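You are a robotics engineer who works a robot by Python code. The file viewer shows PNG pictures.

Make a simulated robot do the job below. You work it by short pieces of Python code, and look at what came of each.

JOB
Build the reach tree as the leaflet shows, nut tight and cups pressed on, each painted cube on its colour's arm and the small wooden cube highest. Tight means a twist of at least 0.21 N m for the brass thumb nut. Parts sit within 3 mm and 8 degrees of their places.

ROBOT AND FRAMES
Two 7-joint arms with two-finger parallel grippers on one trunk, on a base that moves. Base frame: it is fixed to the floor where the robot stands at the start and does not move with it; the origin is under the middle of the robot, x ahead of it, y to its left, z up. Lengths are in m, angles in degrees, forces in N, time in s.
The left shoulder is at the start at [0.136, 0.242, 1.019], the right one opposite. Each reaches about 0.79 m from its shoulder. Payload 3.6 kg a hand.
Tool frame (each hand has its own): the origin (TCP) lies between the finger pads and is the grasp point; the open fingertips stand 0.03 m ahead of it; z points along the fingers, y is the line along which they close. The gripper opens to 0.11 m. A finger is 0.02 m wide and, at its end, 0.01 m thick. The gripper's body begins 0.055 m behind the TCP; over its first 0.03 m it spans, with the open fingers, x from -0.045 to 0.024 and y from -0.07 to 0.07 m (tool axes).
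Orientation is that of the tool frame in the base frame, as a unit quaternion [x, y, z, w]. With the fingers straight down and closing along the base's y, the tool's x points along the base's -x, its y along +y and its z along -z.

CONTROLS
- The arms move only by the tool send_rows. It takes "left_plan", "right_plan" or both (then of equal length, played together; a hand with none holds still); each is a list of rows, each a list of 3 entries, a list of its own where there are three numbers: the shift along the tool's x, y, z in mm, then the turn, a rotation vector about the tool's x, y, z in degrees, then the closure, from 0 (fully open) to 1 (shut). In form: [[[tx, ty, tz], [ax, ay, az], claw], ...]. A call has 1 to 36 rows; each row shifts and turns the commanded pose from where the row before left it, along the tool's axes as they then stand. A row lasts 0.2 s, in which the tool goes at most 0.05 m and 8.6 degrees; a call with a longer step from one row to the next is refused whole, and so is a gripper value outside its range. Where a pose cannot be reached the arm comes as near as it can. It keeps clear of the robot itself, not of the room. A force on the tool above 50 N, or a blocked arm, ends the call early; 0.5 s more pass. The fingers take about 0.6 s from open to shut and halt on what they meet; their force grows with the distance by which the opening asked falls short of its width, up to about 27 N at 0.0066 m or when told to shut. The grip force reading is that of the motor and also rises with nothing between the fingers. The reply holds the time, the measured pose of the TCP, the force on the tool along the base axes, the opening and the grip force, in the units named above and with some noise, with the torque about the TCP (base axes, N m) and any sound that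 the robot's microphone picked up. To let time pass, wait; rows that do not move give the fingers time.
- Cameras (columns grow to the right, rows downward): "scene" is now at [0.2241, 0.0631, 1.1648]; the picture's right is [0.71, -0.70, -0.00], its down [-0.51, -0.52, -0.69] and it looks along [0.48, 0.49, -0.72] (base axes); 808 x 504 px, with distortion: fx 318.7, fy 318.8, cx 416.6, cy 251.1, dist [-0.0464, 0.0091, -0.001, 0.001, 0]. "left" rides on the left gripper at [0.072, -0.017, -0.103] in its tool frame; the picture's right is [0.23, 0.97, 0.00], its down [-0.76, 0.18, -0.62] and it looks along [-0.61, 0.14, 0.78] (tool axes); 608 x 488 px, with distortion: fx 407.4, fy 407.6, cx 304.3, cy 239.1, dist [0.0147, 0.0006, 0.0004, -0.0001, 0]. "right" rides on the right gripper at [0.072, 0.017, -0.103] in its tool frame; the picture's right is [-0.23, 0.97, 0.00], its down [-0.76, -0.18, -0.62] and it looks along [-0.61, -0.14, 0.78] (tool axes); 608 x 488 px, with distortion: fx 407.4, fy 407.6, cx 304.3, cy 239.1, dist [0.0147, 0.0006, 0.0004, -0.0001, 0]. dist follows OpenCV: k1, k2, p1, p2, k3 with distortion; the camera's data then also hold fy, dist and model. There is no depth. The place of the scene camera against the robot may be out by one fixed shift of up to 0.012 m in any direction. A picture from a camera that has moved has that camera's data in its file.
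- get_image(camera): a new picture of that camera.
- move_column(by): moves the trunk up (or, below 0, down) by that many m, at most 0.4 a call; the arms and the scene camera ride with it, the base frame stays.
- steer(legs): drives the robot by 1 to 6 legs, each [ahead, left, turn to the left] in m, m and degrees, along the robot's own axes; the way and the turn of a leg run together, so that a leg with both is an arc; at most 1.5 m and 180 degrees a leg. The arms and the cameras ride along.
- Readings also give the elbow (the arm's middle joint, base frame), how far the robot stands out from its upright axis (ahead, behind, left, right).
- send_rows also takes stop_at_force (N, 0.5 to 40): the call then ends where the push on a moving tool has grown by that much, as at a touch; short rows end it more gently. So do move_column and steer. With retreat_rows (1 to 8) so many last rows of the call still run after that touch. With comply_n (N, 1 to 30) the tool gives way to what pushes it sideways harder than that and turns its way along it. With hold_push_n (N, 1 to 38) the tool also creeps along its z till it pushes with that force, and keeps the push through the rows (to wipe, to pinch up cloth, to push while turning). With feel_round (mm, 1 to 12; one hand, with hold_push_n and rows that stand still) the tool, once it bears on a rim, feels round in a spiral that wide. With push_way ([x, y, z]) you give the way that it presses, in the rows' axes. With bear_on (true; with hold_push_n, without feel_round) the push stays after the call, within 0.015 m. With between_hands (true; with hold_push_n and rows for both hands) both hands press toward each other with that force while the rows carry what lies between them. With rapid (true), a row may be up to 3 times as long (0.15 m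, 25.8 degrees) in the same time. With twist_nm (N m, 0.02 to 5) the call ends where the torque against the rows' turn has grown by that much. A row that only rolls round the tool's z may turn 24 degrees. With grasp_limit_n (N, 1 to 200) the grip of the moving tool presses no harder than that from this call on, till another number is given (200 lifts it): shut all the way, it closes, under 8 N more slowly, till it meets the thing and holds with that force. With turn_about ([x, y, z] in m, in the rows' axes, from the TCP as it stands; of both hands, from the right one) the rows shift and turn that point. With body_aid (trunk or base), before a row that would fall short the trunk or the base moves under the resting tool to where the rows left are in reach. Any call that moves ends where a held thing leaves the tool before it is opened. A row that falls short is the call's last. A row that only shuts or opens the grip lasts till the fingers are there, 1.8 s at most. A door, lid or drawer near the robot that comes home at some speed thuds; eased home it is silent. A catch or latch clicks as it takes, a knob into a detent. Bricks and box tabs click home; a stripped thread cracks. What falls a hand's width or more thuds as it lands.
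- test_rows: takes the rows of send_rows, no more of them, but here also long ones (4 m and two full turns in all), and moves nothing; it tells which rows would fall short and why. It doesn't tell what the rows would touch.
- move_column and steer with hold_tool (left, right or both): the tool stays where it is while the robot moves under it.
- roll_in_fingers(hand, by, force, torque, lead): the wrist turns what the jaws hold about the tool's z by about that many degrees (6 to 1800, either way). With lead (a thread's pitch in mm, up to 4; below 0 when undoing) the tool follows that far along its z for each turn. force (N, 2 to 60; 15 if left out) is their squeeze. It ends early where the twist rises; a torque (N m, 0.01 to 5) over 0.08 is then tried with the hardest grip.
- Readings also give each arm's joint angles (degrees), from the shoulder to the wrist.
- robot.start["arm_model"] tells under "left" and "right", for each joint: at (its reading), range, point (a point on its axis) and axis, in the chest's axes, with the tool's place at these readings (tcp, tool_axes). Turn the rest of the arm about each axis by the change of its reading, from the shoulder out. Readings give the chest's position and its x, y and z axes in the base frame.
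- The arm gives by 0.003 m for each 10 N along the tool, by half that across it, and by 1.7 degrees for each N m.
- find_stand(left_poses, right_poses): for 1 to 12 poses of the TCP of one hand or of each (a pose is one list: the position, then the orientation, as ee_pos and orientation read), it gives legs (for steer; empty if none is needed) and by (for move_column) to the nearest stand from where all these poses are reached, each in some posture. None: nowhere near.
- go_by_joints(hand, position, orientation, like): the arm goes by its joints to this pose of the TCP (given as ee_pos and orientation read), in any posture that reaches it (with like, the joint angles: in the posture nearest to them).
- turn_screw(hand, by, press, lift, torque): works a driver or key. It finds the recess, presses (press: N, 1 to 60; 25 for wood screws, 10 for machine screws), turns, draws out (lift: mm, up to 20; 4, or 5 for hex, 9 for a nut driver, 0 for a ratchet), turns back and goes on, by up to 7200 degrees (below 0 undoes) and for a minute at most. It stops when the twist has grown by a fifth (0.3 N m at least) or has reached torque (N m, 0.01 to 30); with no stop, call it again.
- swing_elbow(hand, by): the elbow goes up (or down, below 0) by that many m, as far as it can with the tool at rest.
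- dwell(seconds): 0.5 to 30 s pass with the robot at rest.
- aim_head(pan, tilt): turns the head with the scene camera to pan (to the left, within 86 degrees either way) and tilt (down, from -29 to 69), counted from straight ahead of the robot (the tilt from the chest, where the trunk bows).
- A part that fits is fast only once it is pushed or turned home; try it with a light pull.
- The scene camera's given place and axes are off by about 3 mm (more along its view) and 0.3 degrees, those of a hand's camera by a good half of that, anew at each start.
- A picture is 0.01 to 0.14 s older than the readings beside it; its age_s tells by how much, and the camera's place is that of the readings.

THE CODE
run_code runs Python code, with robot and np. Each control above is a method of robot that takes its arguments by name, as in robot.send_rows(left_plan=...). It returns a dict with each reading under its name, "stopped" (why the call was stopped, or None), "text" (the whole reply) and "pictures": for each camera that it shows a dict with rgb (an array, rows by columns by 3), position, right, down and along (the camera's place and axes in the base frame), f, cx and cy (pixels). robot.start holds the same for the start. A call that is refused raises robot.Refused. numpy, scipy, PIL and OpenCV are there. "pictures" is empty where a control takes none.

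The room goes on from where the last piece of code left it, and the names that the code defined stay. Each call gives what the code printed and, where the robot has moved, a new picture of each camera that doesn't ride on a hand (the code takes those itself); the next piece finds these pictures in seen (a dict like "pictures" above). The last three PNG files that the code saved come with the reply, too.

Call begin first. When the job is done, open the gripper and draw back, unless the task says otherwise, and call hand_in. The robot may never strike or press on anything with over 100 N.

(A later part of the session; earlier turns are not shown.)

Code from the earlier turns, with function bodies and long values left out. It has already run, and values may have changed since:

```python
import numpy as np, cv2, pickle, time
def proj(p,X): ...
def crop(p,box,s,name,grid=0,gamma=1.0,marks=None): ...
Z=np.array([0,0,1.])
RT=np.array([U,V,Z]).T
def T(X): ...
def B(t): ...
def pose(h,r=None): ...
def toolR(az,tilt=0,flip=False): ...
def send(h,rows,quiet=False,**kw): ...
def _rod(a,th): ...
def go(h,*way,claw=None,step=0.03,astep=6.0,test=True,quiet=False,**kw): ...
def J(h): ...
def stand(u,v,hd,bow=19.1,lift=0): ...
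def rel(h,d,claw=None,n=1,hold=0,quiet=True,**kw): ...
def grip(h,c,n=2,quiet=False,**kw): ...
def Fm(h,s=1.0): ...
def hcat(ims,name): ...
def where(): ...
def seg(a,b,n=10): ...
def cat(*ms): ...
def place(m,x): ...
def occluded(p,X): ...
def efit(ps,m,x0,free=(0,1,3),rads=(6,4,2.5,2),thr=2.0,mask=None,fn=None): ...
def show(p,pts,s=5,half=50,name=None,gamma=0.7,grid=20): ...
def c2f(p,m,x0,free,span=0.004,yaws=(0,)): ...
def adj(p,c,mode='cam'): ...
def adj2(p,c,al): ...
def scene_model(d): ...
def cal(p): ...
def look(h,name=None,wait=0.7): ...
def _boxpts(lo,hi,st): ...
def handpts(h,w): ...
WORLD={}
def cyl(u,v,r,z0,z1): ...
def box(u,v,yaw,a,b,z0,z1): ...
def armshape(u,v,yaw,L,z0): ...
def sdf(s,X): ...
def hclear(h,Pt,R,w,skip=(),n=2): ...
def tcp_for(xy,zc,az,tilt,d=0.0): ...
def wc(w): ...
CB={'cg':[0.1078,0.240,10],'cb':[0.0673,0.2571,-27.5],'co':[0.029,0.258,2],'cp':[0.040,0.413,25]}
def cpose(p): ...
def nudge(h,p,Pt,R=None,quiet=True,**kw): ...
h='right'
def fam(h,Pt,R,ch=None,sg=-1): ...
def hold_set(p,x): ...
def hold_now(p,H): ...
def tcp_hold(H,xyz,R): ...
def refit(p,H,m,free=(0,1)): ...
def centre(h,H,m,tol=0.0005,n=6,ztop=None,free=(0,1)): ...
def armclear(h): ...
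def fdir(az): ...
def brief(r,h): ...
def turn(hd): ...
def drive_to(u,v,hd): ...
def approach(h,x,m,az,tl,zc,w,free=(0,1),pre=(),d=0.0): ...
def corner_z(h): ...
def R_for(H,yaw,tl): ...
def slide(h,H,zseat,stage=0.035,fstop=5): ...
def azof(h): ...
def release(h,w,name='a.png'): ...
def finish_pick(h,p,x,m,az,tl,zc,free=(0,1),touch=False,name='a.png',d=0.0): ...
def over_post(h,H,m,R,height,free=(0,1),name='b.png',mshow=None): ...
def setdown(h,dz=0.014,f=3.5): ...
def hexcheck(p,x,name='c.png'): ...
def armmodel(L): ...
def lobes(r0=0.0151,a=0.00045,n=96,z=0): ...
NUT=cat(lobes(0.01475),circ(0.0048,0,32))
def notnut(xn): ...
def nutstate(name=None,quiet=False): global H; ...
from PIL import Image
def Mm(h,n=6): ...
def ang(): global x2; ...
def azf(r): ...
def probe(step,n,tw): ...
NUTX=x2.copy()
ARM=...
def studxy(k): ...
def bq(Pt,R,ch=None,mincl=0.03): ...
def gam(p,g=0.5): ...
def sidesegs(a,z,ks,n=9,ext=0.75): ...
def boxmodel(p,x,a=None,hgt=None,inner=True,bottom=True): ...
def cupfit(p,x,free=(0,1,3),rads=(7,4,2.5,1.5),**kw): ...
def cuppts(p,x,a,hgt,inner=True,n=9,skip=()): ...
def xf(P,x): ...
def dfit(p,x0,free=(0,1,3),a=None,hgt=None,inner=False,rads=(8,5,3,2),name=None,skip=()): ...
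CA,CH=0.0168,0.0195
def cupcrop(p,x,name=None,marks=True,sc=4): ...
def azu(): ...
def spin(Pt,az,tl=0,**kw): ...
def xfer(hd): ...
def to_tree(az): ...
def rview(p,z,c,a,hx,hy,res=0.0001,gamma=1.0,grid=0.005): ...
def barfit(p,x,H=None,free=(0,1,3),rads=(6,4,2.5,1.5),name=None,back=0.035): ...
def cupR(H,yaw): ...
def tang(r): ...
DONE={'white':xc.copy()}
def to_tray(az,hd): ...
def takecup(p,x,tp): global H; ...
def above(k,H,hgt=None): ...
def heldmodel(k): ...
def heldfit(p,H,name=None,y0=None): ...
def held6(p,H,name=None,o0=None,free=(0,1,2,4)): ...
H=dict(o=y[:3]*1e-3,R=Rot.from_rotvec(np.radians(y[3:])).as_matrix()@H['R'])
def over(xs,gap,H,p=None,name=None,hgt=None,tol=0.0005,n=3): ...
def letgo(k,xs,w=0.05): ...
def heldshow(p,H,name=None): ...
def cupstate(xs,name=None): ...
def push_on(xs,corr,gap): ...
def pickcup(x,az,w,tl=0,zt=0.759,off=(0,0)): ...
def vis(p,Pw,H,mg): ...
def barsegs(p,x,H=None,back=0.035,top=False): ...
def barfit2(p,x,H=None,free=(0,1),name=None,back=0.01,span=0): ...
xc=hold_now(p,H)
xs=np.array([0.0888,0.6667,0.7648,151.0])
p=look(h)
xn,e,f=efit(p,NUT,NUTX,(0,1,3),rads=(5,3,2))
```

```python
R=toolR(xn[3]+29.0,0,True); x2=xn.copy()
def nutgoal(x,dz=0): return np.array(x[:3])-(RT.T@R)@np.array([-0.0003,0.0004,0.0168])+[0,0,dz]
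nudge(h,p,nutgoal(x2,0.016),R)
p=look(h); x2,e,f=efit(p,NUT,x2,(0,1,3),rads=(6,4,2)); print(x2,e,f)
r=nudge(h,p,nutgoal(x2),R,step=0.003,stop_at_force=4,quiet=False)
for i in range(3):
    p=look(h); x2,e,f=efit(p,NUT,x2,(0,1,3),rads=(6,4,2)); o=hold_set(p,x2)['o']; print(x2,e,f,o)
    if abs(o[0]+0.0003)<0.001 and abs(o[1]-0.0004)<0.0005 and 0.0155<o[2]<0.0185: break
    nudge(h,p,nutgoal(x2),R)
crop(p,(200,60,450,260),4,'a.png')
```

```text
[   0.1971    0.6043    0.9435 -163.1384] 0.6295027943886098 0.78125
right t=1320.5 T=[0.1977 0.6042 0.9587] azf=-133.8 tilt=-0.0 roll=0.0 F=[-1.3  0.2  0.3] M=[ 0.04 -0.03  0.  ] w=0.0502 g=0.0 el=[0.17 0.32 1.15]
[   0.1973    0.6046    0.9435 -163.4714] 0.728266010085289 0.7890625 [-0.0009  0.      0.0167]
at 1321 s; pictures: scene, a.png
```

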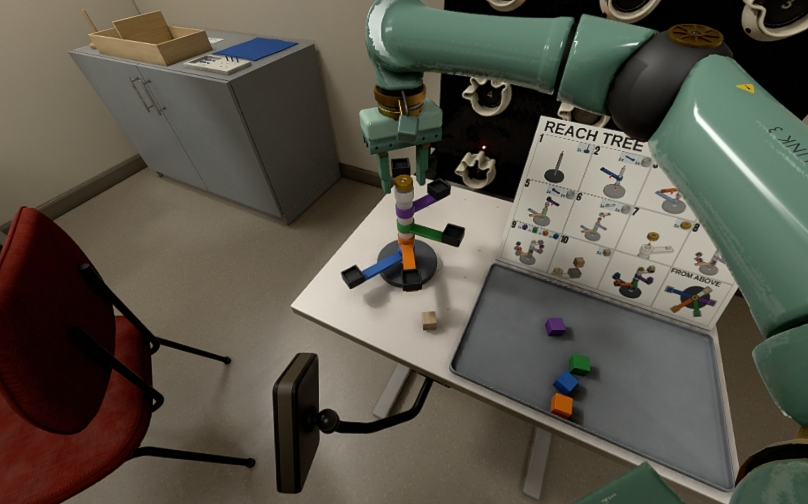

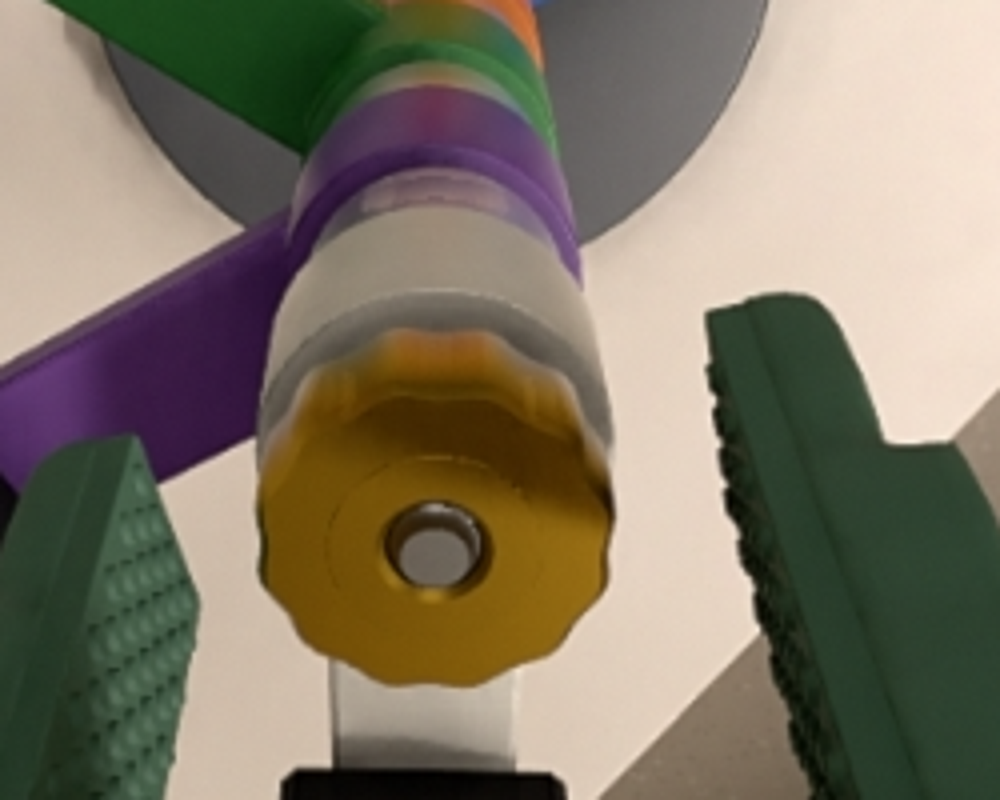

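```python
M0,F0,r=Mm(h,4); print(M0)
grip(h,1.0,n=4)
for k in range(12):
    r=send(h,[[[0,0,0],[0,0,0.5],1.0],[[0,0,0],[0,0,0],1.0]],quiet=True); m0=r[h+'_ft_torque'][2]; hd_=[l for l in r['text'].split('\n') if 'heard' in l]
    M,F,r=Mm(h,3); a=ang()
    print(k,m0,'Mz',round(M[2]-M0[2],3),np.round(F,1),a[0],azf(r),r['right_gripper_width'],hd_)
    if M[2]-M0[2]>0.32: break
grip(h,wc(0.05),n=4); robot.dwell(seconds=1.0); print(ang()[0])
rel(h,[0,0,0.07],n=4,quiet=False)
p=look(h); xn,e,f=efit(p,NUT,x2,(0,1,3),rads=(5,3,2)); print('nut',xn,e,f)
for k in ('white','purple'): print(k,*dfit(p,DONE[k],name='a.png' if k=='white' else 'b.png'))
```

```text
[-0.0053 -0.0113  0.0075]
right t=1324.5 T=[0.1969 0.6034 0.9601] azf=-133.8 tilt=-0.0 roll=0.0 F=[ 1.7 -0.7 -0. ] M=[ 0.02 -0.05  0.02] w=0.0306 g=27.0 el=[0.17 0.32 1.15]
0 0.11 Mz 0.066 [ 2.6 -0.3  1.7] -163.23 -134.22 0.0306 []
1 0.11 Mz 0.056 [ 2.5 -0.1  1.8] -163.73 -134.7 0.0306 []
2 0.19 Mz 0.092 [2.6 0.1 1.9] -164.47 -135.2 0.0306 []
3 0.25 Mz 0.219 [2.7 0.3 1.8] -164.51 -135.27 0.0306 []
4 0.35 Mz 0.373 [2.7 0.4 2.1] -164.83 -135.52 0.0306 []
right t=1335.7 T=[0.1979 0.6035 0.9599] azf=-136.6 tilt=0.2 roll=-0.0 F=[0.3 0.4 0.3] M=[-0.05  0.03 -0.02] w=0.0504 g=0.1 el=[0.17 0.32 1.15]
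-164.64
right t=1338.0 T=[0.1975 0.6041 1.0297] azf=-136.6 tilt=0.2 roll=-0.0 F=[-0.1 -0.  -1. ] M=[-0.02 -0.01 -0.01] w=0.0504 g=0.2 el=[0.15 0.32 1.19]
nut [   0.1984    0.6052    0.9435 -164.5369] 0.6641395674177021 0.7734375
white [ 0.2546  0.6388  0.9345 31.1038] 0.19 1.0
purple [  0.2694   0.5669   0.8965 -28.4224] 0.07 0.83
at 1339 s; pictures: scene, a.png, b.png
```

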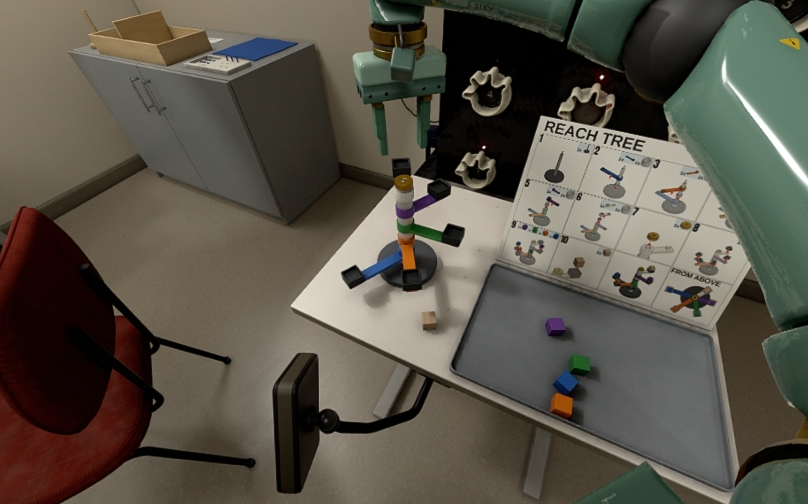

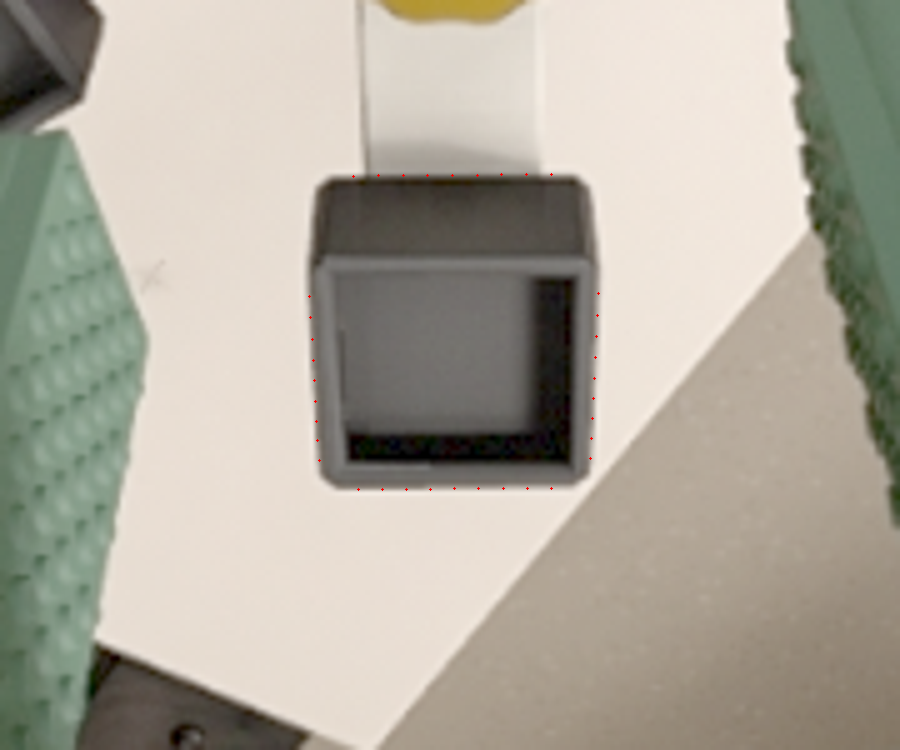

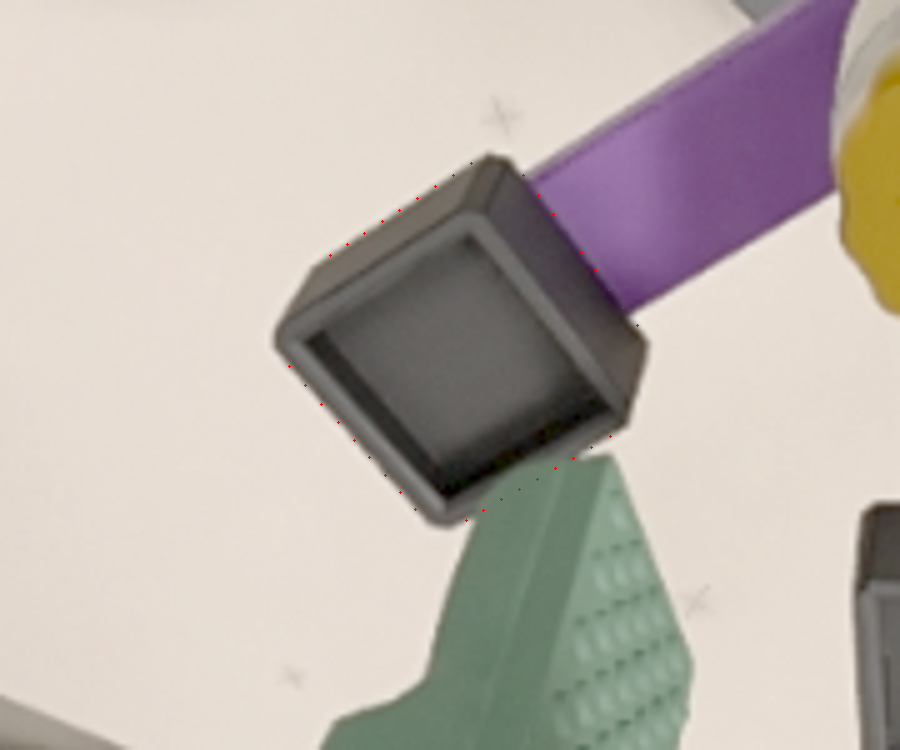

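```python
for k in ('white','purple'): DONE[k]=dfit(p,DONE[k])[0]
for k,x in DONE.items(): WORLD['cup'+k]=[box(x[0],x[1],x[3],0.0168,0.0168,x[2]-CH,x[2])]
print(where())
for c,x in CB.items():
    print(c)
    for da in (0,90,180,270):
        R=toolR(x[2]+da,0,True); Pt=np.r_[x[:2],0.767]
        print('   ',round(x[2]+da),[bq(Pt,R,stand(-0.356,0.279,hd,13.1,0.074)) for hd in (0,12,25)],hclear(h,Pt,R,0.036,skip=(c,)))
x=[0.084,0.504,30]
for da in (0,90,180,270):
  for tl in (0,-15,-25):
    R=toolR(x[2]+da,tl,True); Pt=np.r_[x[:2],0.738]-(RT.T@R)[:,2]*0.025
    print('cw   ',round(x[2]+da),tl,[bq(Pt,R,stand(-0.356,0.279,hd,13.1,0.074)) for hd in (45,)],hclear(h,Pt,R,0.036,skip=('cw',)))
```

```text
(array([-0.3534,  0.2798]), 45.7)
cg
    10 [([82, 19, -91, 97, 101, -102, -79], 42), ([98, 34, -112, 111, 99, -81, -74], 33), ([105, 51, -124, 123, 92, -74, -68], 21)] [(9.4, 'fing', 'cb'), (41.1, 'fing', 'cp')]
    100 [([48, 6, -48, 97, 96, -152, -161], 11), ([48, 27, -51, 111, 101, -141, -155], 17), ([32, 40, -34, 123, 102, -142, -150], 21)] [(3.0, 'fing', 'cb'), (26.6, 'fing', 'cp')]
    190 [([82, 19, -91, 97, 101, -102, 101], 42), ([98, 34, -112, 111, 99, -81, 106], 33), ([105, 51, -124, 123, 93, -74, 112], 21)] [(9.4, 'fing', 'cb'), (41.1, 'fing', 'cp')]
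    280 [([82, 19, -91, 97, 101, -102, 11], 42), ([98, 34, -112, 111, 99, -81, 16], 33), ([105, 51, -124, 123, 92, -74, 22], 21)] [(3.0, 'fing', 'cb'), (26.6, 'fing', 'cp')]
cb
    -28 [([79, 17, -91, 104, 99, -106, -32], 40), ([99, 30, -115, 116, 97, -80, -27], 28), ([106, 46, -126, 129, 89, -74, -19], 15)] [(7.4, 'fing', 'co'), (20.3, 'fing', 'cg')]
    62 [([83, 17, -95, 104, 100, -101, -123], 40), ([99, 30, -115, 116, 97, -80, -117], 28), ([106, 46, -126, 129, 89, -74, -109], 15)] [(-3.5, 'fing', 'co'), (-0.4, 'fing', 'cg')]
    152 [([102, 12, -116, 104, 103, -76, 143], 29), ([107, 26, -125, 116, 97, -69, 152], 20), ([100, 48, -120, 129, 90, -79, 161], 11)] [(7.4, 'fing', 'co'), (20.3, 'fing', 'cg')]
    242 [([79, 17, -91, 104, 99, -106, 58], 40), ([99, 30, -115, 116, 97, -80, 63], 28), ([106, 46, -126, 129, 89, -74, 71], 15)] [(-3.5, 'fing', 'co'), (-0.4, 'fing', 'cg')]
co
    2 [([95, 14, -111, 111, 99, -85, -57], 33), ([104, 25, -123, 123, 93, -74, -48], 21), ([111, 39, -135, 134, 83, -68, -37], 10)] [(3.0, 'fing', 'rim'), (15.7, 'fing', 'cb')]
    92 [([63, 17, -77, 111, 99, -128, -140], 32), ([104, 25, -123, 123, 93, -74, -138], 21), ([111, 39, -135, 134, 83, -68, -127], 10)] [(-4.6, 'fing', 'cb'), (3.0, 'fing', 'rim')]
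    182 [([95, 14, -111, 111, 99, -85, 123], 33), ([104, 25, -123, 123, 93, -74, 132], 21), ([111, 39, -134, 134, 83, -68, 143], 10)] [(3.0, 'fing', 'rim'), (15.7, 'fing', 'cb')]
    272 [([95, 14, -111, 111, 99, -85, 33], 33), ([104, 25, -123, 123, 93, -74, 42], 21), ([111, 39, -134, 134, 83, -68, 53], 10)] [(-4.6, 'fing', 'cb'), (3.0, 'fing', 'rim')]
cp
    26 [([82, 7, -88, 76, 101, -102, -105], 30), ([84, 26, -91, 92, 102, -98, -96], 49), ([95, 45, -108, 107, 101, -82, -92], 37)] [(47.3, 'fing', 'cg'), (50.1, 'cam', 'leaf')]
    116 [([107, -1, -126, 76, 123, -66, 153], 19), ([114, 14, -135, 92, 117, -56, 161], 11), ([37, 22, -26, 107, 104, -161, -166], 3)] [(25.0, 'fing', 'cg'), (50.7, 'fing', 'cb')]
    206 [([82, 7, -88, 76, 101, -102, 75], 30), ([84, 26, -91, 92, 102, -98, 84], 49), ([95, 45, -108, 107, 101, -82, 88], 37)] [(47.3, 'fing', 'cg'), (73.6, 'fing', 'cb')]
    296 [([82, 7, -88, 76, 101, -102, -15], 30), ([84, 26, -91, 92, 102, -98, -6], 49), ([95, 45, -108, 107, 101, -82, -2], 37)] [(25.0, 'fing', 'cg'), (50.7, 'fing', 'cb')]
cw    30 0 [([91, 36, -104, 106, 100, -87, -67], 38)] [(-0.8, 'body', 'cuporange'), (7.4, 'cam', 'cupgreen')]
cw    30 -15 [([72, 33, -75, 92, 116, -114, -71], 48)] [(-9.5, 'body', 'cuporange'), (-8.0, 'fing', 'cuporange')]
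cw    30 -25 [([71, 30, -72, 82, 127, -121, -74], 37)] [(-9.5, 'fing', 'cuporange'), (-8.8, 'body', 'cuporange')]
cw    120 0 [([48, 27, -47, 106, 98, -139, -149], 23)] [(-2.5, 'body', 'cuporange'), (1.0, 'fing', 'cuporange')]
cw    120 -15 [([74, 27, -82, 98, 109, -129, -140], 32)] [(-9.5, 'fing', 'cuporange'), (-8.6, 'body', 'cuporange')]
cw    120 -25 [([85, 20, -98, 91, 117, -127, -136], 36)] [(-9.5, 'fing', 'cuporange'), (-8.8, 'body', 'cuporange')]
cw    210 0 [([91, 36, -104, 106, 100, -87, 113], 38)] [(-2.5, 'body', 'cuporange'), (12.3, 'fing', 'cuporange')]
cw    210 -15 [([97, 35, -115, 116, 81, -84, 131], 28)] [(6.5, 'body', 'cuporange'), (26.0, 'body', 'torange')]
cw    210 -25 [([100, 31, -123, 121, 70, -87, 146], 23)] [(18.9, 'body', 'cuporange'), (29.4, 'fing', 'rim')]
cw    300 0 [([91, 36, -104, 106, 100, -87, 23], 38)] [(-2.5, 'body', 'cuporange'), (1.0, 'fing', 'cuporange')]
cw    300 -15 [([95, 45, -110, 111, 93, -62, 11], 33)] [(5.3, 'body', 'cuporange'), (16.9, 'body', 'cupgreen')]
cw    300 -25 [([92, 51, -109, 112, 90, -49, 0], 32)] [(10.9, 'body', 'cuporange'), (16.6, 'body', 'cupgreen')]
at 1339 s; pictures: none, as the robot has not moved
```

```python
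QA,QH=0.0122,0.0244
def cubemodel(p,x,a=None):
    a=QA if a is None else a; c=T(p['position'])-np.array(x[:3]); out=[]
    ds=[c[0]*np.cos(np.radians(x[3])+k*np.pi/2)+c[1]*np.sin(np.radians(x[3])+k*np.pi/2)-a for k in range(4)]
    for k in range(4):
        out+=sidesegs(a,-2*a+0.0003 if ds[k]>0 else -0.0003,[k],n=10)
        if (ds[k]>0)!=(ds[(k+1)%4]>0):
            an=k*np.pi/2+np.pi/4; r_=a*np.sqrt(2)-0.0004
            out.append(seg([r_*np.cos(an),r_*np.sin(an),-0.002],[r_*np.cos(an),r_*np.sin(an),-2*a+0.003],8))
    return cat(*out)
def cubefit(p,x,free=(0,1,3),rads=(8,5,3,2,1.5),name=None,a=None):
    x=np.array(x,float); x,e,f=efit(p,cubemodel(p,x,a),x,free,rads=rads[:-2]); m=cubemodel(p,x,a); x,e,f=efit(p,m,x,free,rads=rads[-2:])
    im=None
    if name is not None:
        c=proj(p,B(x[None,:3]))[0]; im=crop(gam(p,0.8),(int(c[0]-60),int(c[1]-65),int(c[0]+60),int(c[1]+50)),5,name or None,marks=proj(p,B(place(m,x)[0])))
    return x,round(e,2),round(f,2),im
def pickcube(x,az,w=0.038,tl=0,z0=0.7237,depth=0.011,via=0.92,a=None):
    a=QA if a is None else a
    x=np.array([x[0],x[1],z0+2*a,x[2]]); da=az-x[3]
    def tp(x,up):
        R=toolR(x[3]+da,tl,True); return np.r_[x[:2],x[2]-0.005+up]-(RT.T@R)[:,2]*(0.03-(depth-0.005)),R
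    Pt,R=tp(x,0.05)
    if via: spin([min(Pt[0],0.19),Pt[1],via],az,tl,claw=wc(w))
    go(h,(Pt,R),claw=wc(w)); print(J(h),armclear(h))
    p=look(h); x,e,f,i1=cubefit(p,x,name='',a=a); print(' fit',x,e,f)
    nudge(h,p,*tp(x,0.018))
    p=look(h); x,e,f,i2=cubefit(p,x,rads=(5,3,2,1.5),name='',a=a); o=cpose(p)[0]-tp(x,0)[0]; print(' fit',x,e,f,np.round(o*1e3,1))
    hcat([i1,i2],'a.png')
    return p,x,tp
to_tray(-64,12)
p,x,tp=pickcube(CB['cp'],-64)
```

```text
right t=1342.7 T=[0.1417 0.5019 1.028 ] azf=-29.8 tilt=0.2 roll=-0.5 F=[-0.6  0.3  0.5] M=[-0.   -0.01 -0.01] w=0.0504 g=0.0 el=[0.2  0.23 1.13]
drive (array([-0.3565,  0.2767]), 11.799999999999997) None [0.567, 0.314, 0.695, 0.5] []
[ 108.5   42.   -76.2  102.3  147.4 -134.3    7.2] 0.229
right t=1347.7 T=[0.1657 0.2881 0.9174] azf=-63.9 tilt=0.1 roll=-0.0 F=[ 0.8 -0.4 -0.3] M=[0.02 0.   0.01] w=0.0384 g=0.1 el=[0.1  0.01 1.06]
right t=1349.0 T=[0.1648 0.2889 0.8182] azf=-63.9 tilt=0.0 roll=0.1 F=[-0.1 -0.6  0.3] M=[-0.    0.01  0.01] w=0.0384 g=0.1 el=[0.08 0.01 1.  ]
[  79.6   25.7  -76.3   96.   108.4 -116.8    1.8] 0.136
 fit [ 0.1644  0.2894  0.7481 27.4922] 0.43 0.75
 fit [ 0.1635  0.2899  0.7481 28.1062] 0.38 0.8 [-0.8 -0.7 18.9]
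at 1351 s; pictures: scene, a.png
```

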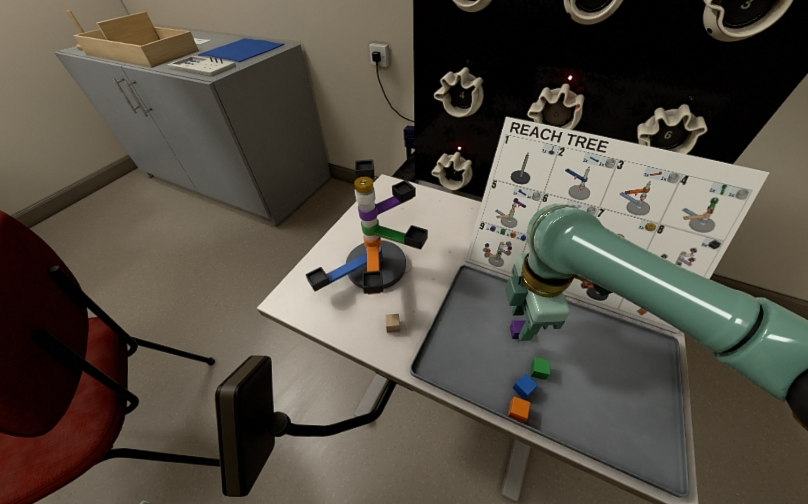

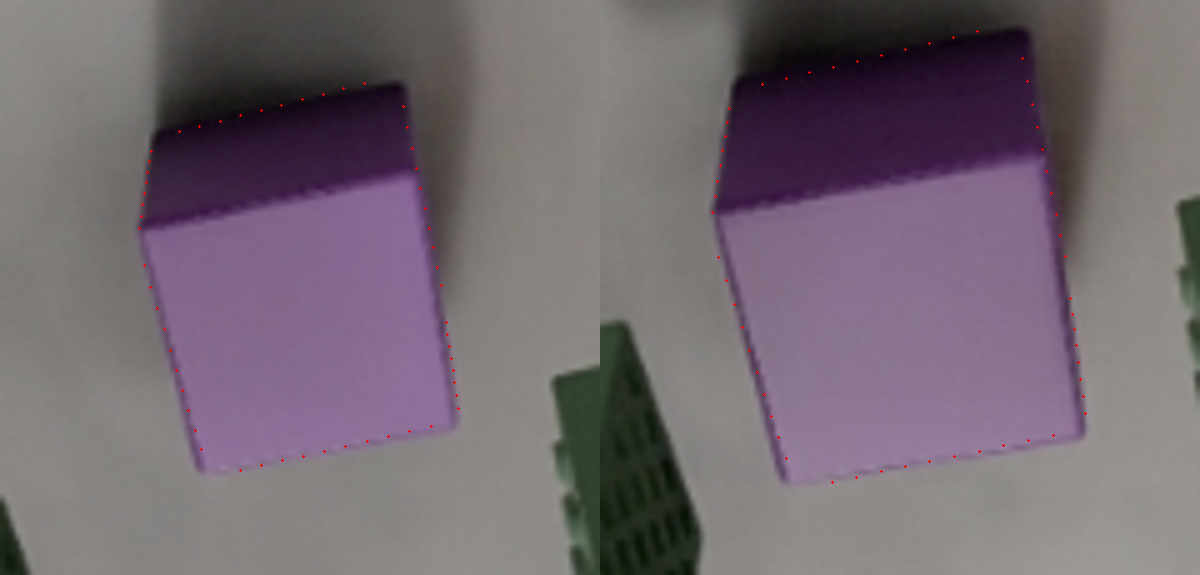

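```python
QA=0.0125
def takecube(p,x,tp,a=None):
    global H
    a=QA if a is None else a
    r=nudge(h,p,*tp(x,0.0005),step=0.003,stop_at_force=4,quiet=False)
    if r['stopped']: raise RuntimeError('touched')
    p=look(h); x,e,f,_=cubefit(p,x,rads=(5,3,2,1.5),a=a); off=cpose(p)[0]-tp(x,0)[0]; print(' fit',x,e,f,np.round(off*1e3,1))
    if np.linalg.norm(off[:2])>0.0015 or abs(off[2])>0.002: rel(h,-0.7*off)
    grip(h,1.0,n=3)
    pg=look(h); P,R=cpose(pg); Rt=RT.T@R; x[:2]-=((x[:3]-P)@Rt[:,1]-0.0003)*Rt[:2,1]
    az=np.degrees(np.arctan2(Rt[0,1],-Rt[1,1])); x[3]=az+90*round((x[3]-az)/90)
    x,e,f,i1=cubefit(pg,x,free=(0,1),rads=(4,3,2,1.5),name='',a=a); H=hold_set(pg,x); H['hgt']=2*a; H['a']=a; print(' held',x,e,f,H['o'])
    rel(h,[0,0,0.012],n=3); rel(h,[0,0,0.04],n=4)
    p=look(h); x0=hold_now(p,H); x,e,f,i2=cubefit(p,x0,free=(0,1),rads=(4,3,2,1.5),name='',a=a); print(' lifted',np.round((x-x0)*[1e3,1e3,1e3,1],2),e,f)
    H['o']=hold_set(p,x)['o']
    hcat([i1,i2],'c.png')
def abovecup(k,H,gap=0.035,inw=0.0):
    xc=DONE[k].copy(); a=(xc[3]+220)%360-220; s=xc[:2]
    spin([*s,1.03],a)
    R=cupR(H,a); Pt=tcp_hold(H,[*(s-inw*fdir(a)[:2]),xc[2]+gap+H['hgt']],R)
    go(h,(Pt,R)); print(J(h),armclear(h))
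    p=look(h); crop(gam(p,0.7),(200,20,420,240),4,'b.png',marks=proj(p,B(np.vstack([xf(cuppts(p,xc,CA,CH,False)[0],xc),place(cubemodel(p,hold_now(p,H),H['a']),hold_now(p,H))[0]]))))
    return p,xc
x[2]=0.7237+2*QA
takecube(p,x,tp); WORLD.pop('cp',None)
to_tree(-28)
p,xc=abovecup('purple',H,inw=0.012)
```

```text
right t=1353.0 T=[0.1633 0.2902 0.7679] azf=-61.8 tilt=-0.2 roll=-0.3 F=[-0.6 -0.6  0.1] M=[-0.02 -0.01  0.  ] w=0.0384 g=0.2 el=[0.06 0.02 0.96]
 fit [ 0.1638  0.2892  0.7487 23.593 ] 0.47 0.88 [-0.1  1.8  0.9]
right t=1355.1 T=[0.1637 0.2888 0.7677] azf=-61.8 tilt=0.3 roll=-0.1 F=[-0.1 -0.   0.5] M=[-0.02 -0.   -0.02] w=0.0241 g=26.7 el=[0.07 0.02 0.96]
 held [ 0.1645  0.2892  0.7487 28.2006] 0.73 0.52 [ 0.0004 -0.0003  0.0192]
 lifted [-0.15 -0.05  0.    0.  ] 0.52 0.54
right t=1359.6 T=[0.1636 0.2885 0.8993] azf=-61.8 tilt=-0.4 roll=0.3 F=[1.  0.5 0. ] M=[0.   0.   0.01] w=0.0241 g=27.1 el=[0.1  0.01 1.05]
right t=1361.2 T=[0.1785 0.1824 1.0315] azf=-61.7 tilt=0.2 roll=-0.1 F=[ 0.3  0.9 -1.1] M=[-0.    0.02  0.  ] w=0.0241 g=27.4 el=[ 0.07 -0.07  1.14]
drive (array([-0.3559,  0.2771]), 45.5) None [0.564, 0.322, 0.695, 0.503] []
(array([-0.3559,  0.2771]), 45.400000000000006) [ 109.6   42.8  -77.1  102.8  148.3 -134.1    5. ] 0.149
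right t=1366.1 T=[0.2695 0.5642 1.0312] azf=-28.7 tilt=0.1 roll=0.1 F=[ 0.5  0.2 -0.6] M=[-0.01 -0.02 -0.03] w=0.0241 g=27.3 el=[0.17 0.31 1.13]
right t=1367.0 T=[0.2591 0.5736 0.9757] azf=-28.1 tilt=0.3 roll=-0.5 F=[-0.4 -0.6 -0.7] M=[0.01 0.   0.03] w=0.0241 g=26.9 el=[0.17 0.31 1.09]
[  98.2   26.9  -66.7   63.2  126.  -135.1  -22.9] 0.138
at 1368 s; pictures: scene, c.png, b.png
```

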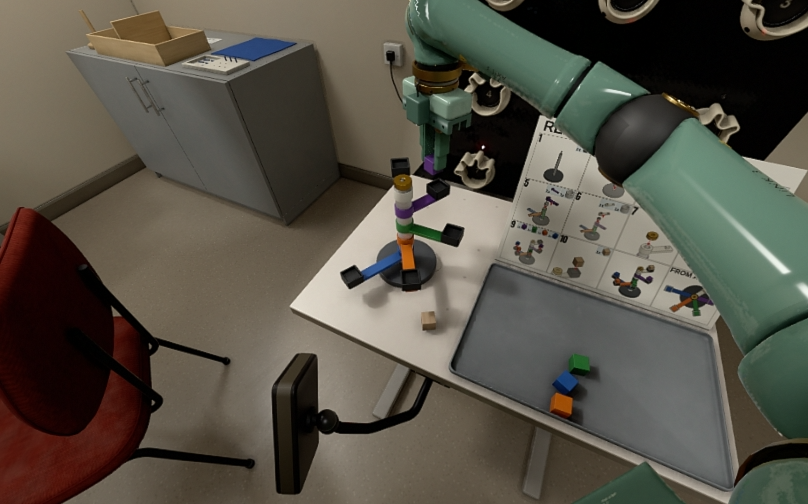

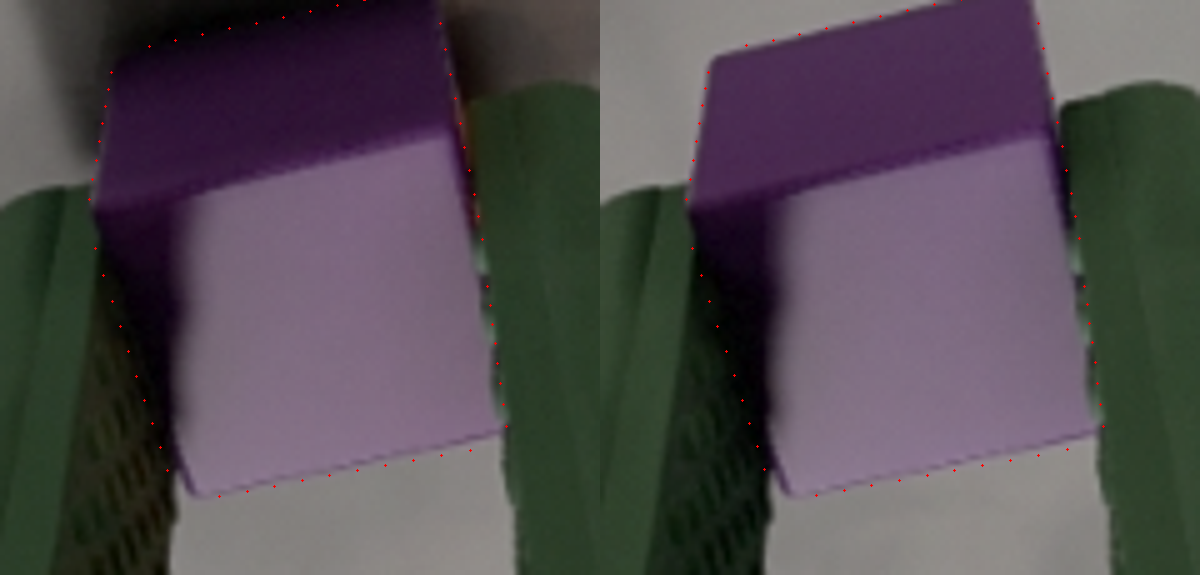

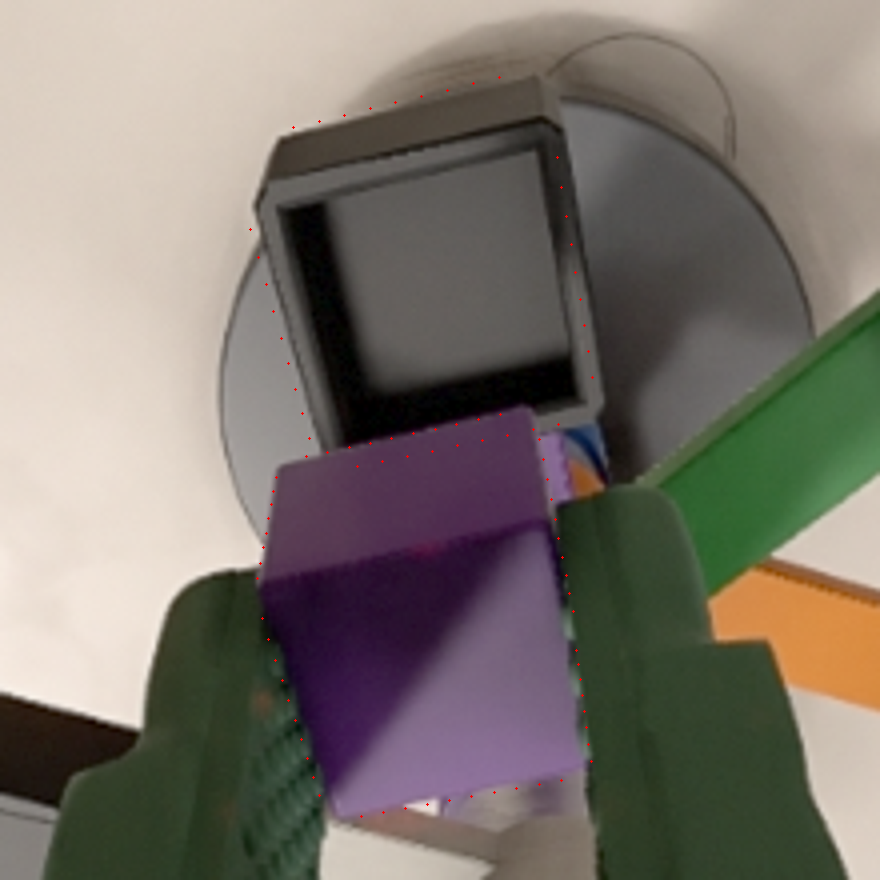

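```python
def cupvis(p,xc,H):
    Rt=RT.T@cpose(p)[1]; az=np.degrees(np.arctan2(Rt[1,0],Rt[0,0])); k=int(round((az-xc[3])/90))%4; Rk=_rod(Z,k*np.pi/2); c=0.0016; a=CA-0.0001
    cam=Rk.T@_rod(Z,-np.radians(xc[3]))@(T(p['position'])-xc[:3])
    S=[([a,-0.013,-CH],[a,0.013,-CH],16)]
    for s in (1,-1):
        S+=[([a-c,s*a,-0.002],[a-c,s*a,-CH+0.002],10),([-0.013,s*a,-0.0004],[0.013,s*a,-0.0004],20)]
    out=[]
    for u,v,n in S:
        P=np.linspace(u,v,n)@Rk.T; ok=vis(p,xf(P,xc),H,0.001)
        if ok.sum()>=2: out.append(seg(P[ok][0],P[ok][-1],int(ok.sum())))
    return cat(*out)
def cupfit2(p,xc,H,free=(0,1),rads=(7,4,2.5,1.5),name=None):
    m=cupvis(p,xc,H); x,e,f=efit(gam(p,0.7),m,xc,free,rads=rads)
    if name: crop(gam(p,0.7),(215,55,395,245),5,name,marks=proj(p,B(np.vstack([place(m,x)[0],place(cubemodel(p,hold_now(p,H),H['a']),hold_now(p,H))[0]]))))
    return x,round(e,2),round(f,2)
def overcup(p,xc,H,gap=0.006,n=3,tol=0.0007):
    for i in range(n):
        R=cupR(H,xc[3]); nudge(h,p,tcp_hold(H,[xc[0],xc[1],xc[2]+gap+H['hgt']],R),R,step=0.005)
        p=look(h); xq=hold_now(p,H); xc,e,f=cupfit2(p,xc,H,rads=(5,3,2,1.5),name='b.png'); d=(xc-xq)[:2]; dz=xq[2]-H['hgt']-xc[2]
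        print(f' gap {dz*1e3:.1f} cup',np.round(xc,4),e,f,'err',np.round(d*1e3,2),'yaw',round((xc[3]-xq[3]+45)%90-45,1))
        if np.linalg.norm(d)<tol: break
    return p,xc,d,dz
QA=0.01225; H['a']=QA; H['hgt']=2*QA; H['o']=H['o']+[0,0.0001,0.0005]
xc,e,f=cupfit2(p,xc,H,(0,1,3),name='a.png'); print(xc,e,f)
xc[3]=-28.2
p,xc,d,dz=overcup(p,xc,H)
```

```text
[  0.2684   0.5663   0.8965 -28.953 ] 0.4 0.87
 gap 4.7 cup [  0.2685   0.5664   0.8965 -28.2   ] 0.11 0.93 err [ 0.16 -1.04] yaw -0.1
 gap 6.5 cup [  0.2683   0.5669   0.8965 -28.2   ] 0.37 0.83 err [ 0.73 -0.08] yaw 0.4
 gap 5.2 cup [  0.2679   0.566    0.8965 -28.2   ] 0.13 0.93 err [ 0.17 -0.12] yaw -0.2
at 1373 s; pictures: scene, a.png, b.png
```

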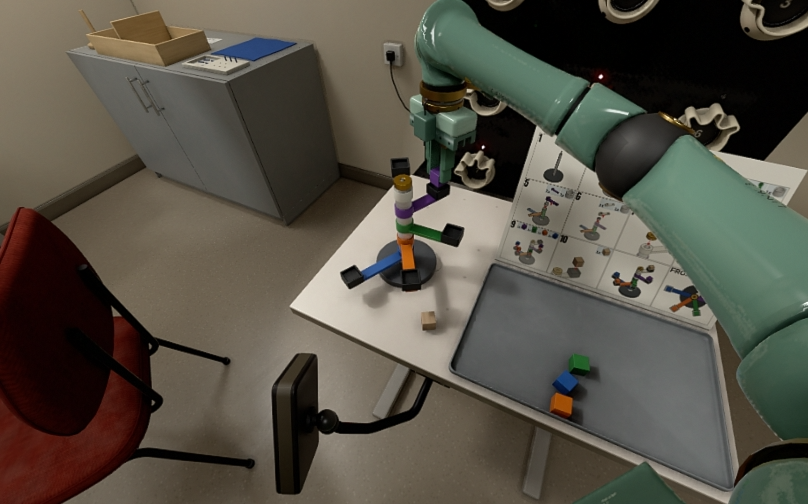

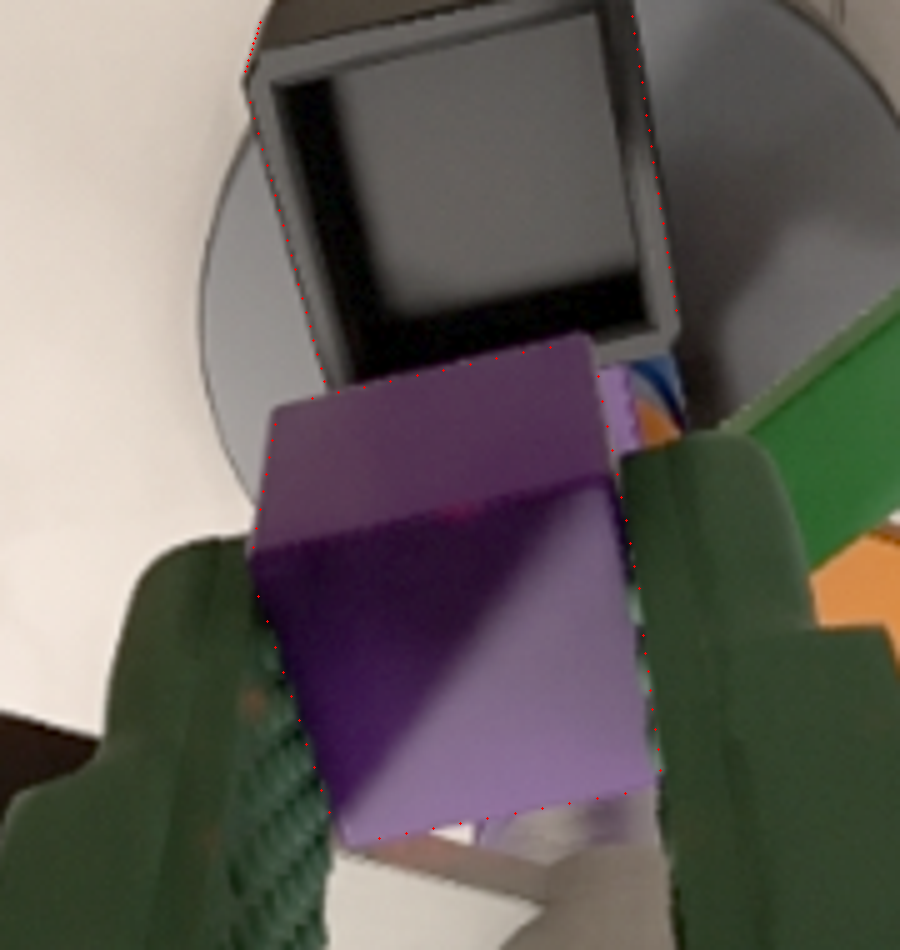

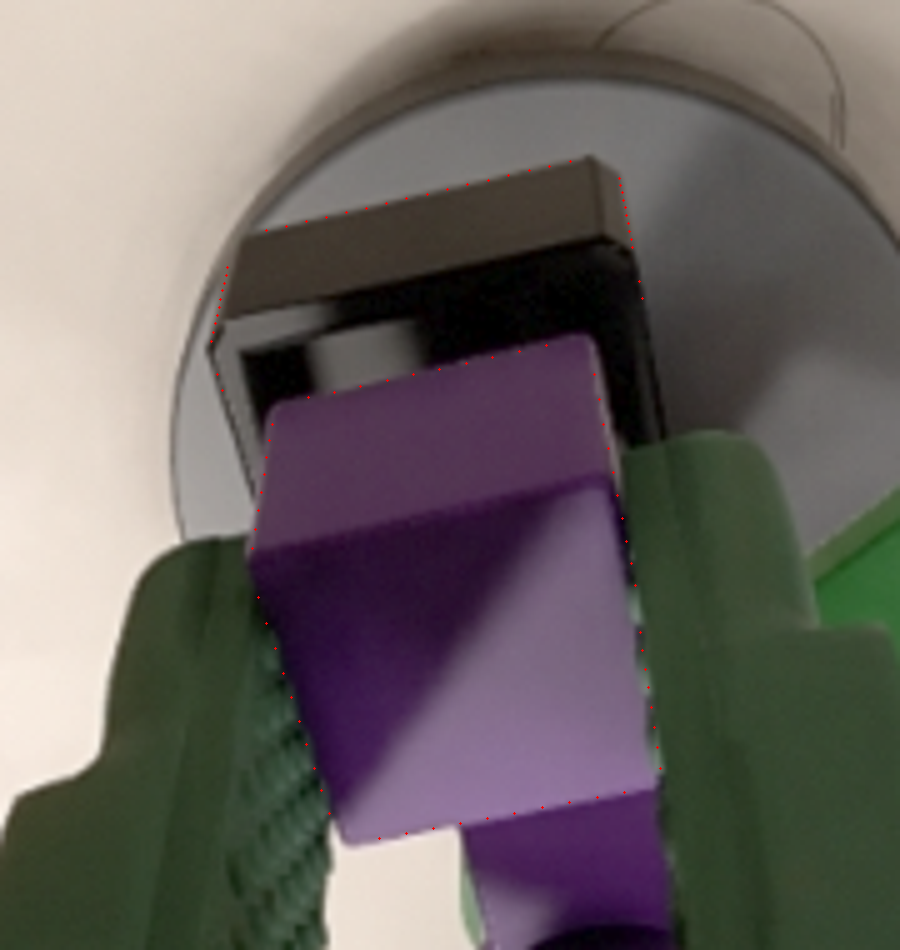

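```python
def drop_in(xc,d,dz,f=3):
    P,R=pose(h); n1=3; d1=R.T@(RT@np.array([d[0]*0.7,d[1]*0.7,-(dz-0.002)]))*1000/n1; d2=R.T@(RT@np.array([0,0,-1.0]))
    r=send(h,[[d1.tolist(),[0,0,0],1.0]]*n1+[[d2.tolist(),[0,0,0],1.0]]*15,stop_at_force=f)
    F=Fm(h,0.6); p=look(h,wait=0); xq=hold_now(p,H); xc2,e,ff=cupfit2(p,xc,H,rads=(4,3,2,1.5),name='a.png'); dep=xc[2]-(xq[2]-H['hgt'])
    print(f' depth {dep*1e3:.1f} F',np.round(F,1),'err',np.round((xc2-xq)[:2]*1e3,2),e,ff)
    return p,dep,r
p,dep,r=drop_in(xc,d,dz)
```

```text
right t=1376.8 T=[0.2686 0.5671 0.9327] azf=-28.0 tilt=0.0 roll=0.2 F=[-0.2 -0.1  0.2] M=[-0.04  0.03 -0.01] w=0.0237 g=27.4 el=[0.18 0.3  1.07] | stopped in row 16 (right hand): the force on the tool changed by as much as was asked
 depth 7.5 F [-0.1  0.   0.1] err [-0.58 -1.15] 0.18 0.97
at 1377 s; pictures: scene, a.png
```

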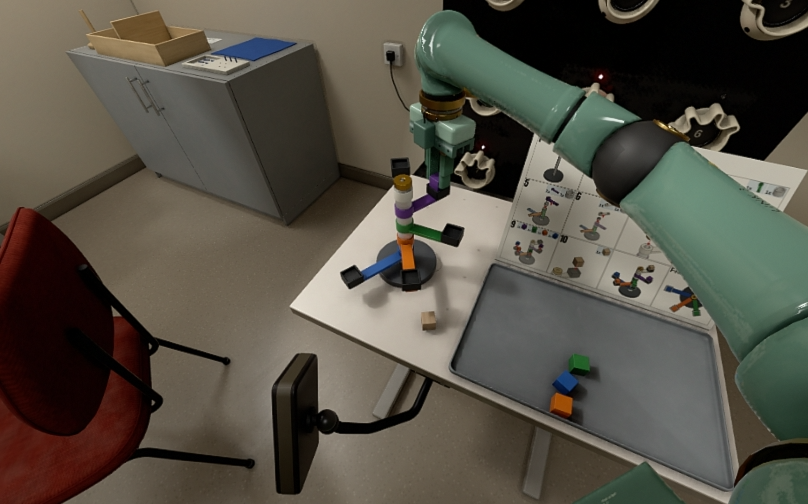

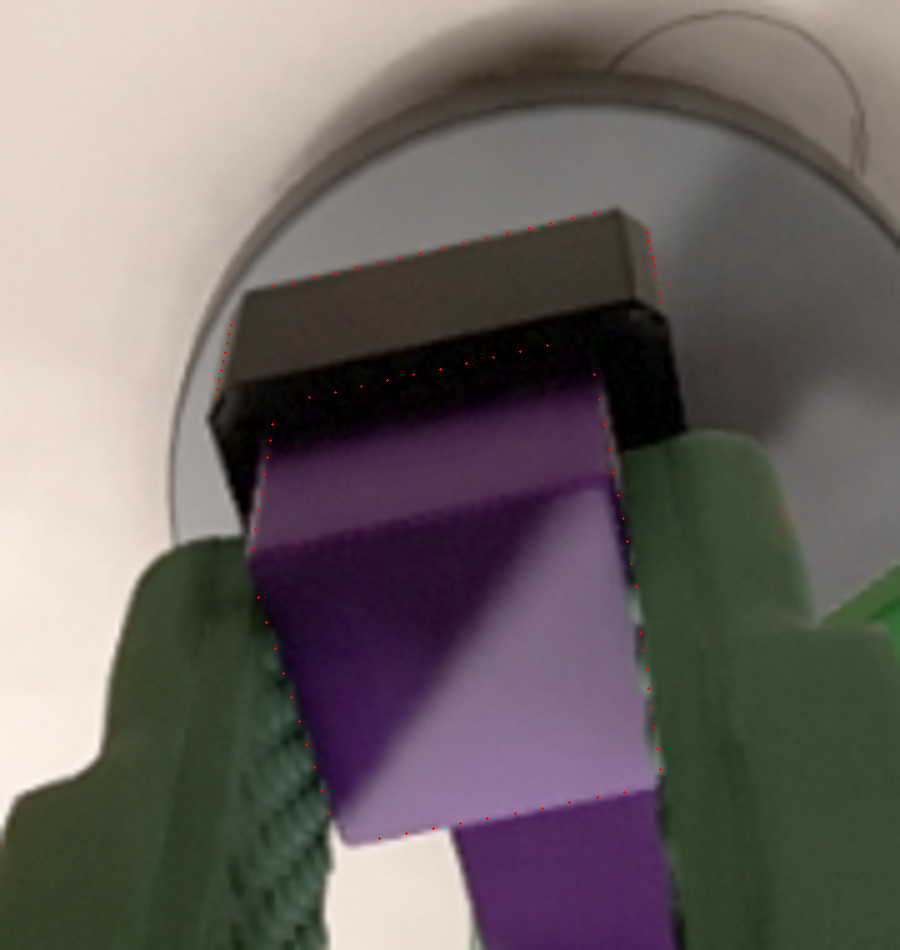

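```python
def letcube(k,xc,w=0.04):
    r=grip(h,wc(w),n=4)
    p=look(h); x0=np.r_[xc[:2],xc[2]-0.0085+H['hgt'],xc[3]]
    m=cat(*sidesegs(H['a'],-0.0003,range(4),n=10)); xq,e,f=efit(p,m,x0,(0,1,3),rads=(6,4,2,1.5))
    Hd=dict(hold_set(p,xq),a=H['a'],hgt=0.012); xc2,e2,f2=cupfit2(p,xc,Hd,(0,1,3),rads=(5,3,2,1.5))
    print(' cube',xq,round(e,2),round(f,2),'cup',xc2,e2,f2,'off',np.round((xq-xc2)[:2]*1e3,1))
    a=crop(gam(p,0.7),(215,80,405,250),3,None,marks=proj(p,B(place(m,xq)[0])))
    rel(h,[0,0,0.05],n=4,quiet=False)
    p=look(h); hcat([a,crop(gam(p,0.7),(215,40,405,210),3,None)],'b.png')
    return p
r=rel(h,[-0.0004,-0.0008,-0.003],n=4,stop_at_force=2.5,quiet=False)
p=look(h); xq=hold_now(p,H); print('depth',(xc[2]-(xq[2]-H['hgt']))*1e3)
p=letcube('purple',xc)
```

```text
right t=1378.5 T=[0.2683 0.5674 0.9327] azf=-28.0 tilt=0.0 roll=0.2 F=[-0.  -0.8 -0.5] M=[-0.    0.02 -0.02] w=0.0237 g=27.4 el=[0.17 0.3  1.07] | stopped in row 3 (right hand): the force on the tool changed by as much as was asked
depth 7.327763785058505
right t=1380.3 T=[0.2664 0.5667 0.9319] azf=-28.0 tilt=0.0 roll=0.2 F=[ 0.2 -0.   0. ] M=[0.03 0.01 0.03] w=0.0398 g=0.0 el=[0.18 0.3  1.07]
 cube [  0.2672   0.567    0.9125 -27.1176] 0.4 0.85 cup [  0.2676   0.5658   0.8965 -28.2721] 0.24 0.95 off [-0.4  1.3]
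right t=1382.4 T=[0.2674 0.5668 0.9828] azf=-28.0 tilt=0.0 roll=0.2 F=[ 0.4 -0.8 -0.4] M=[ 0.03 -0.04 -0.02] w=0.0398 g=0.0 el=[0.18 0.3  1.1 ]
at 1383 s; pictures: scene, b.png
```

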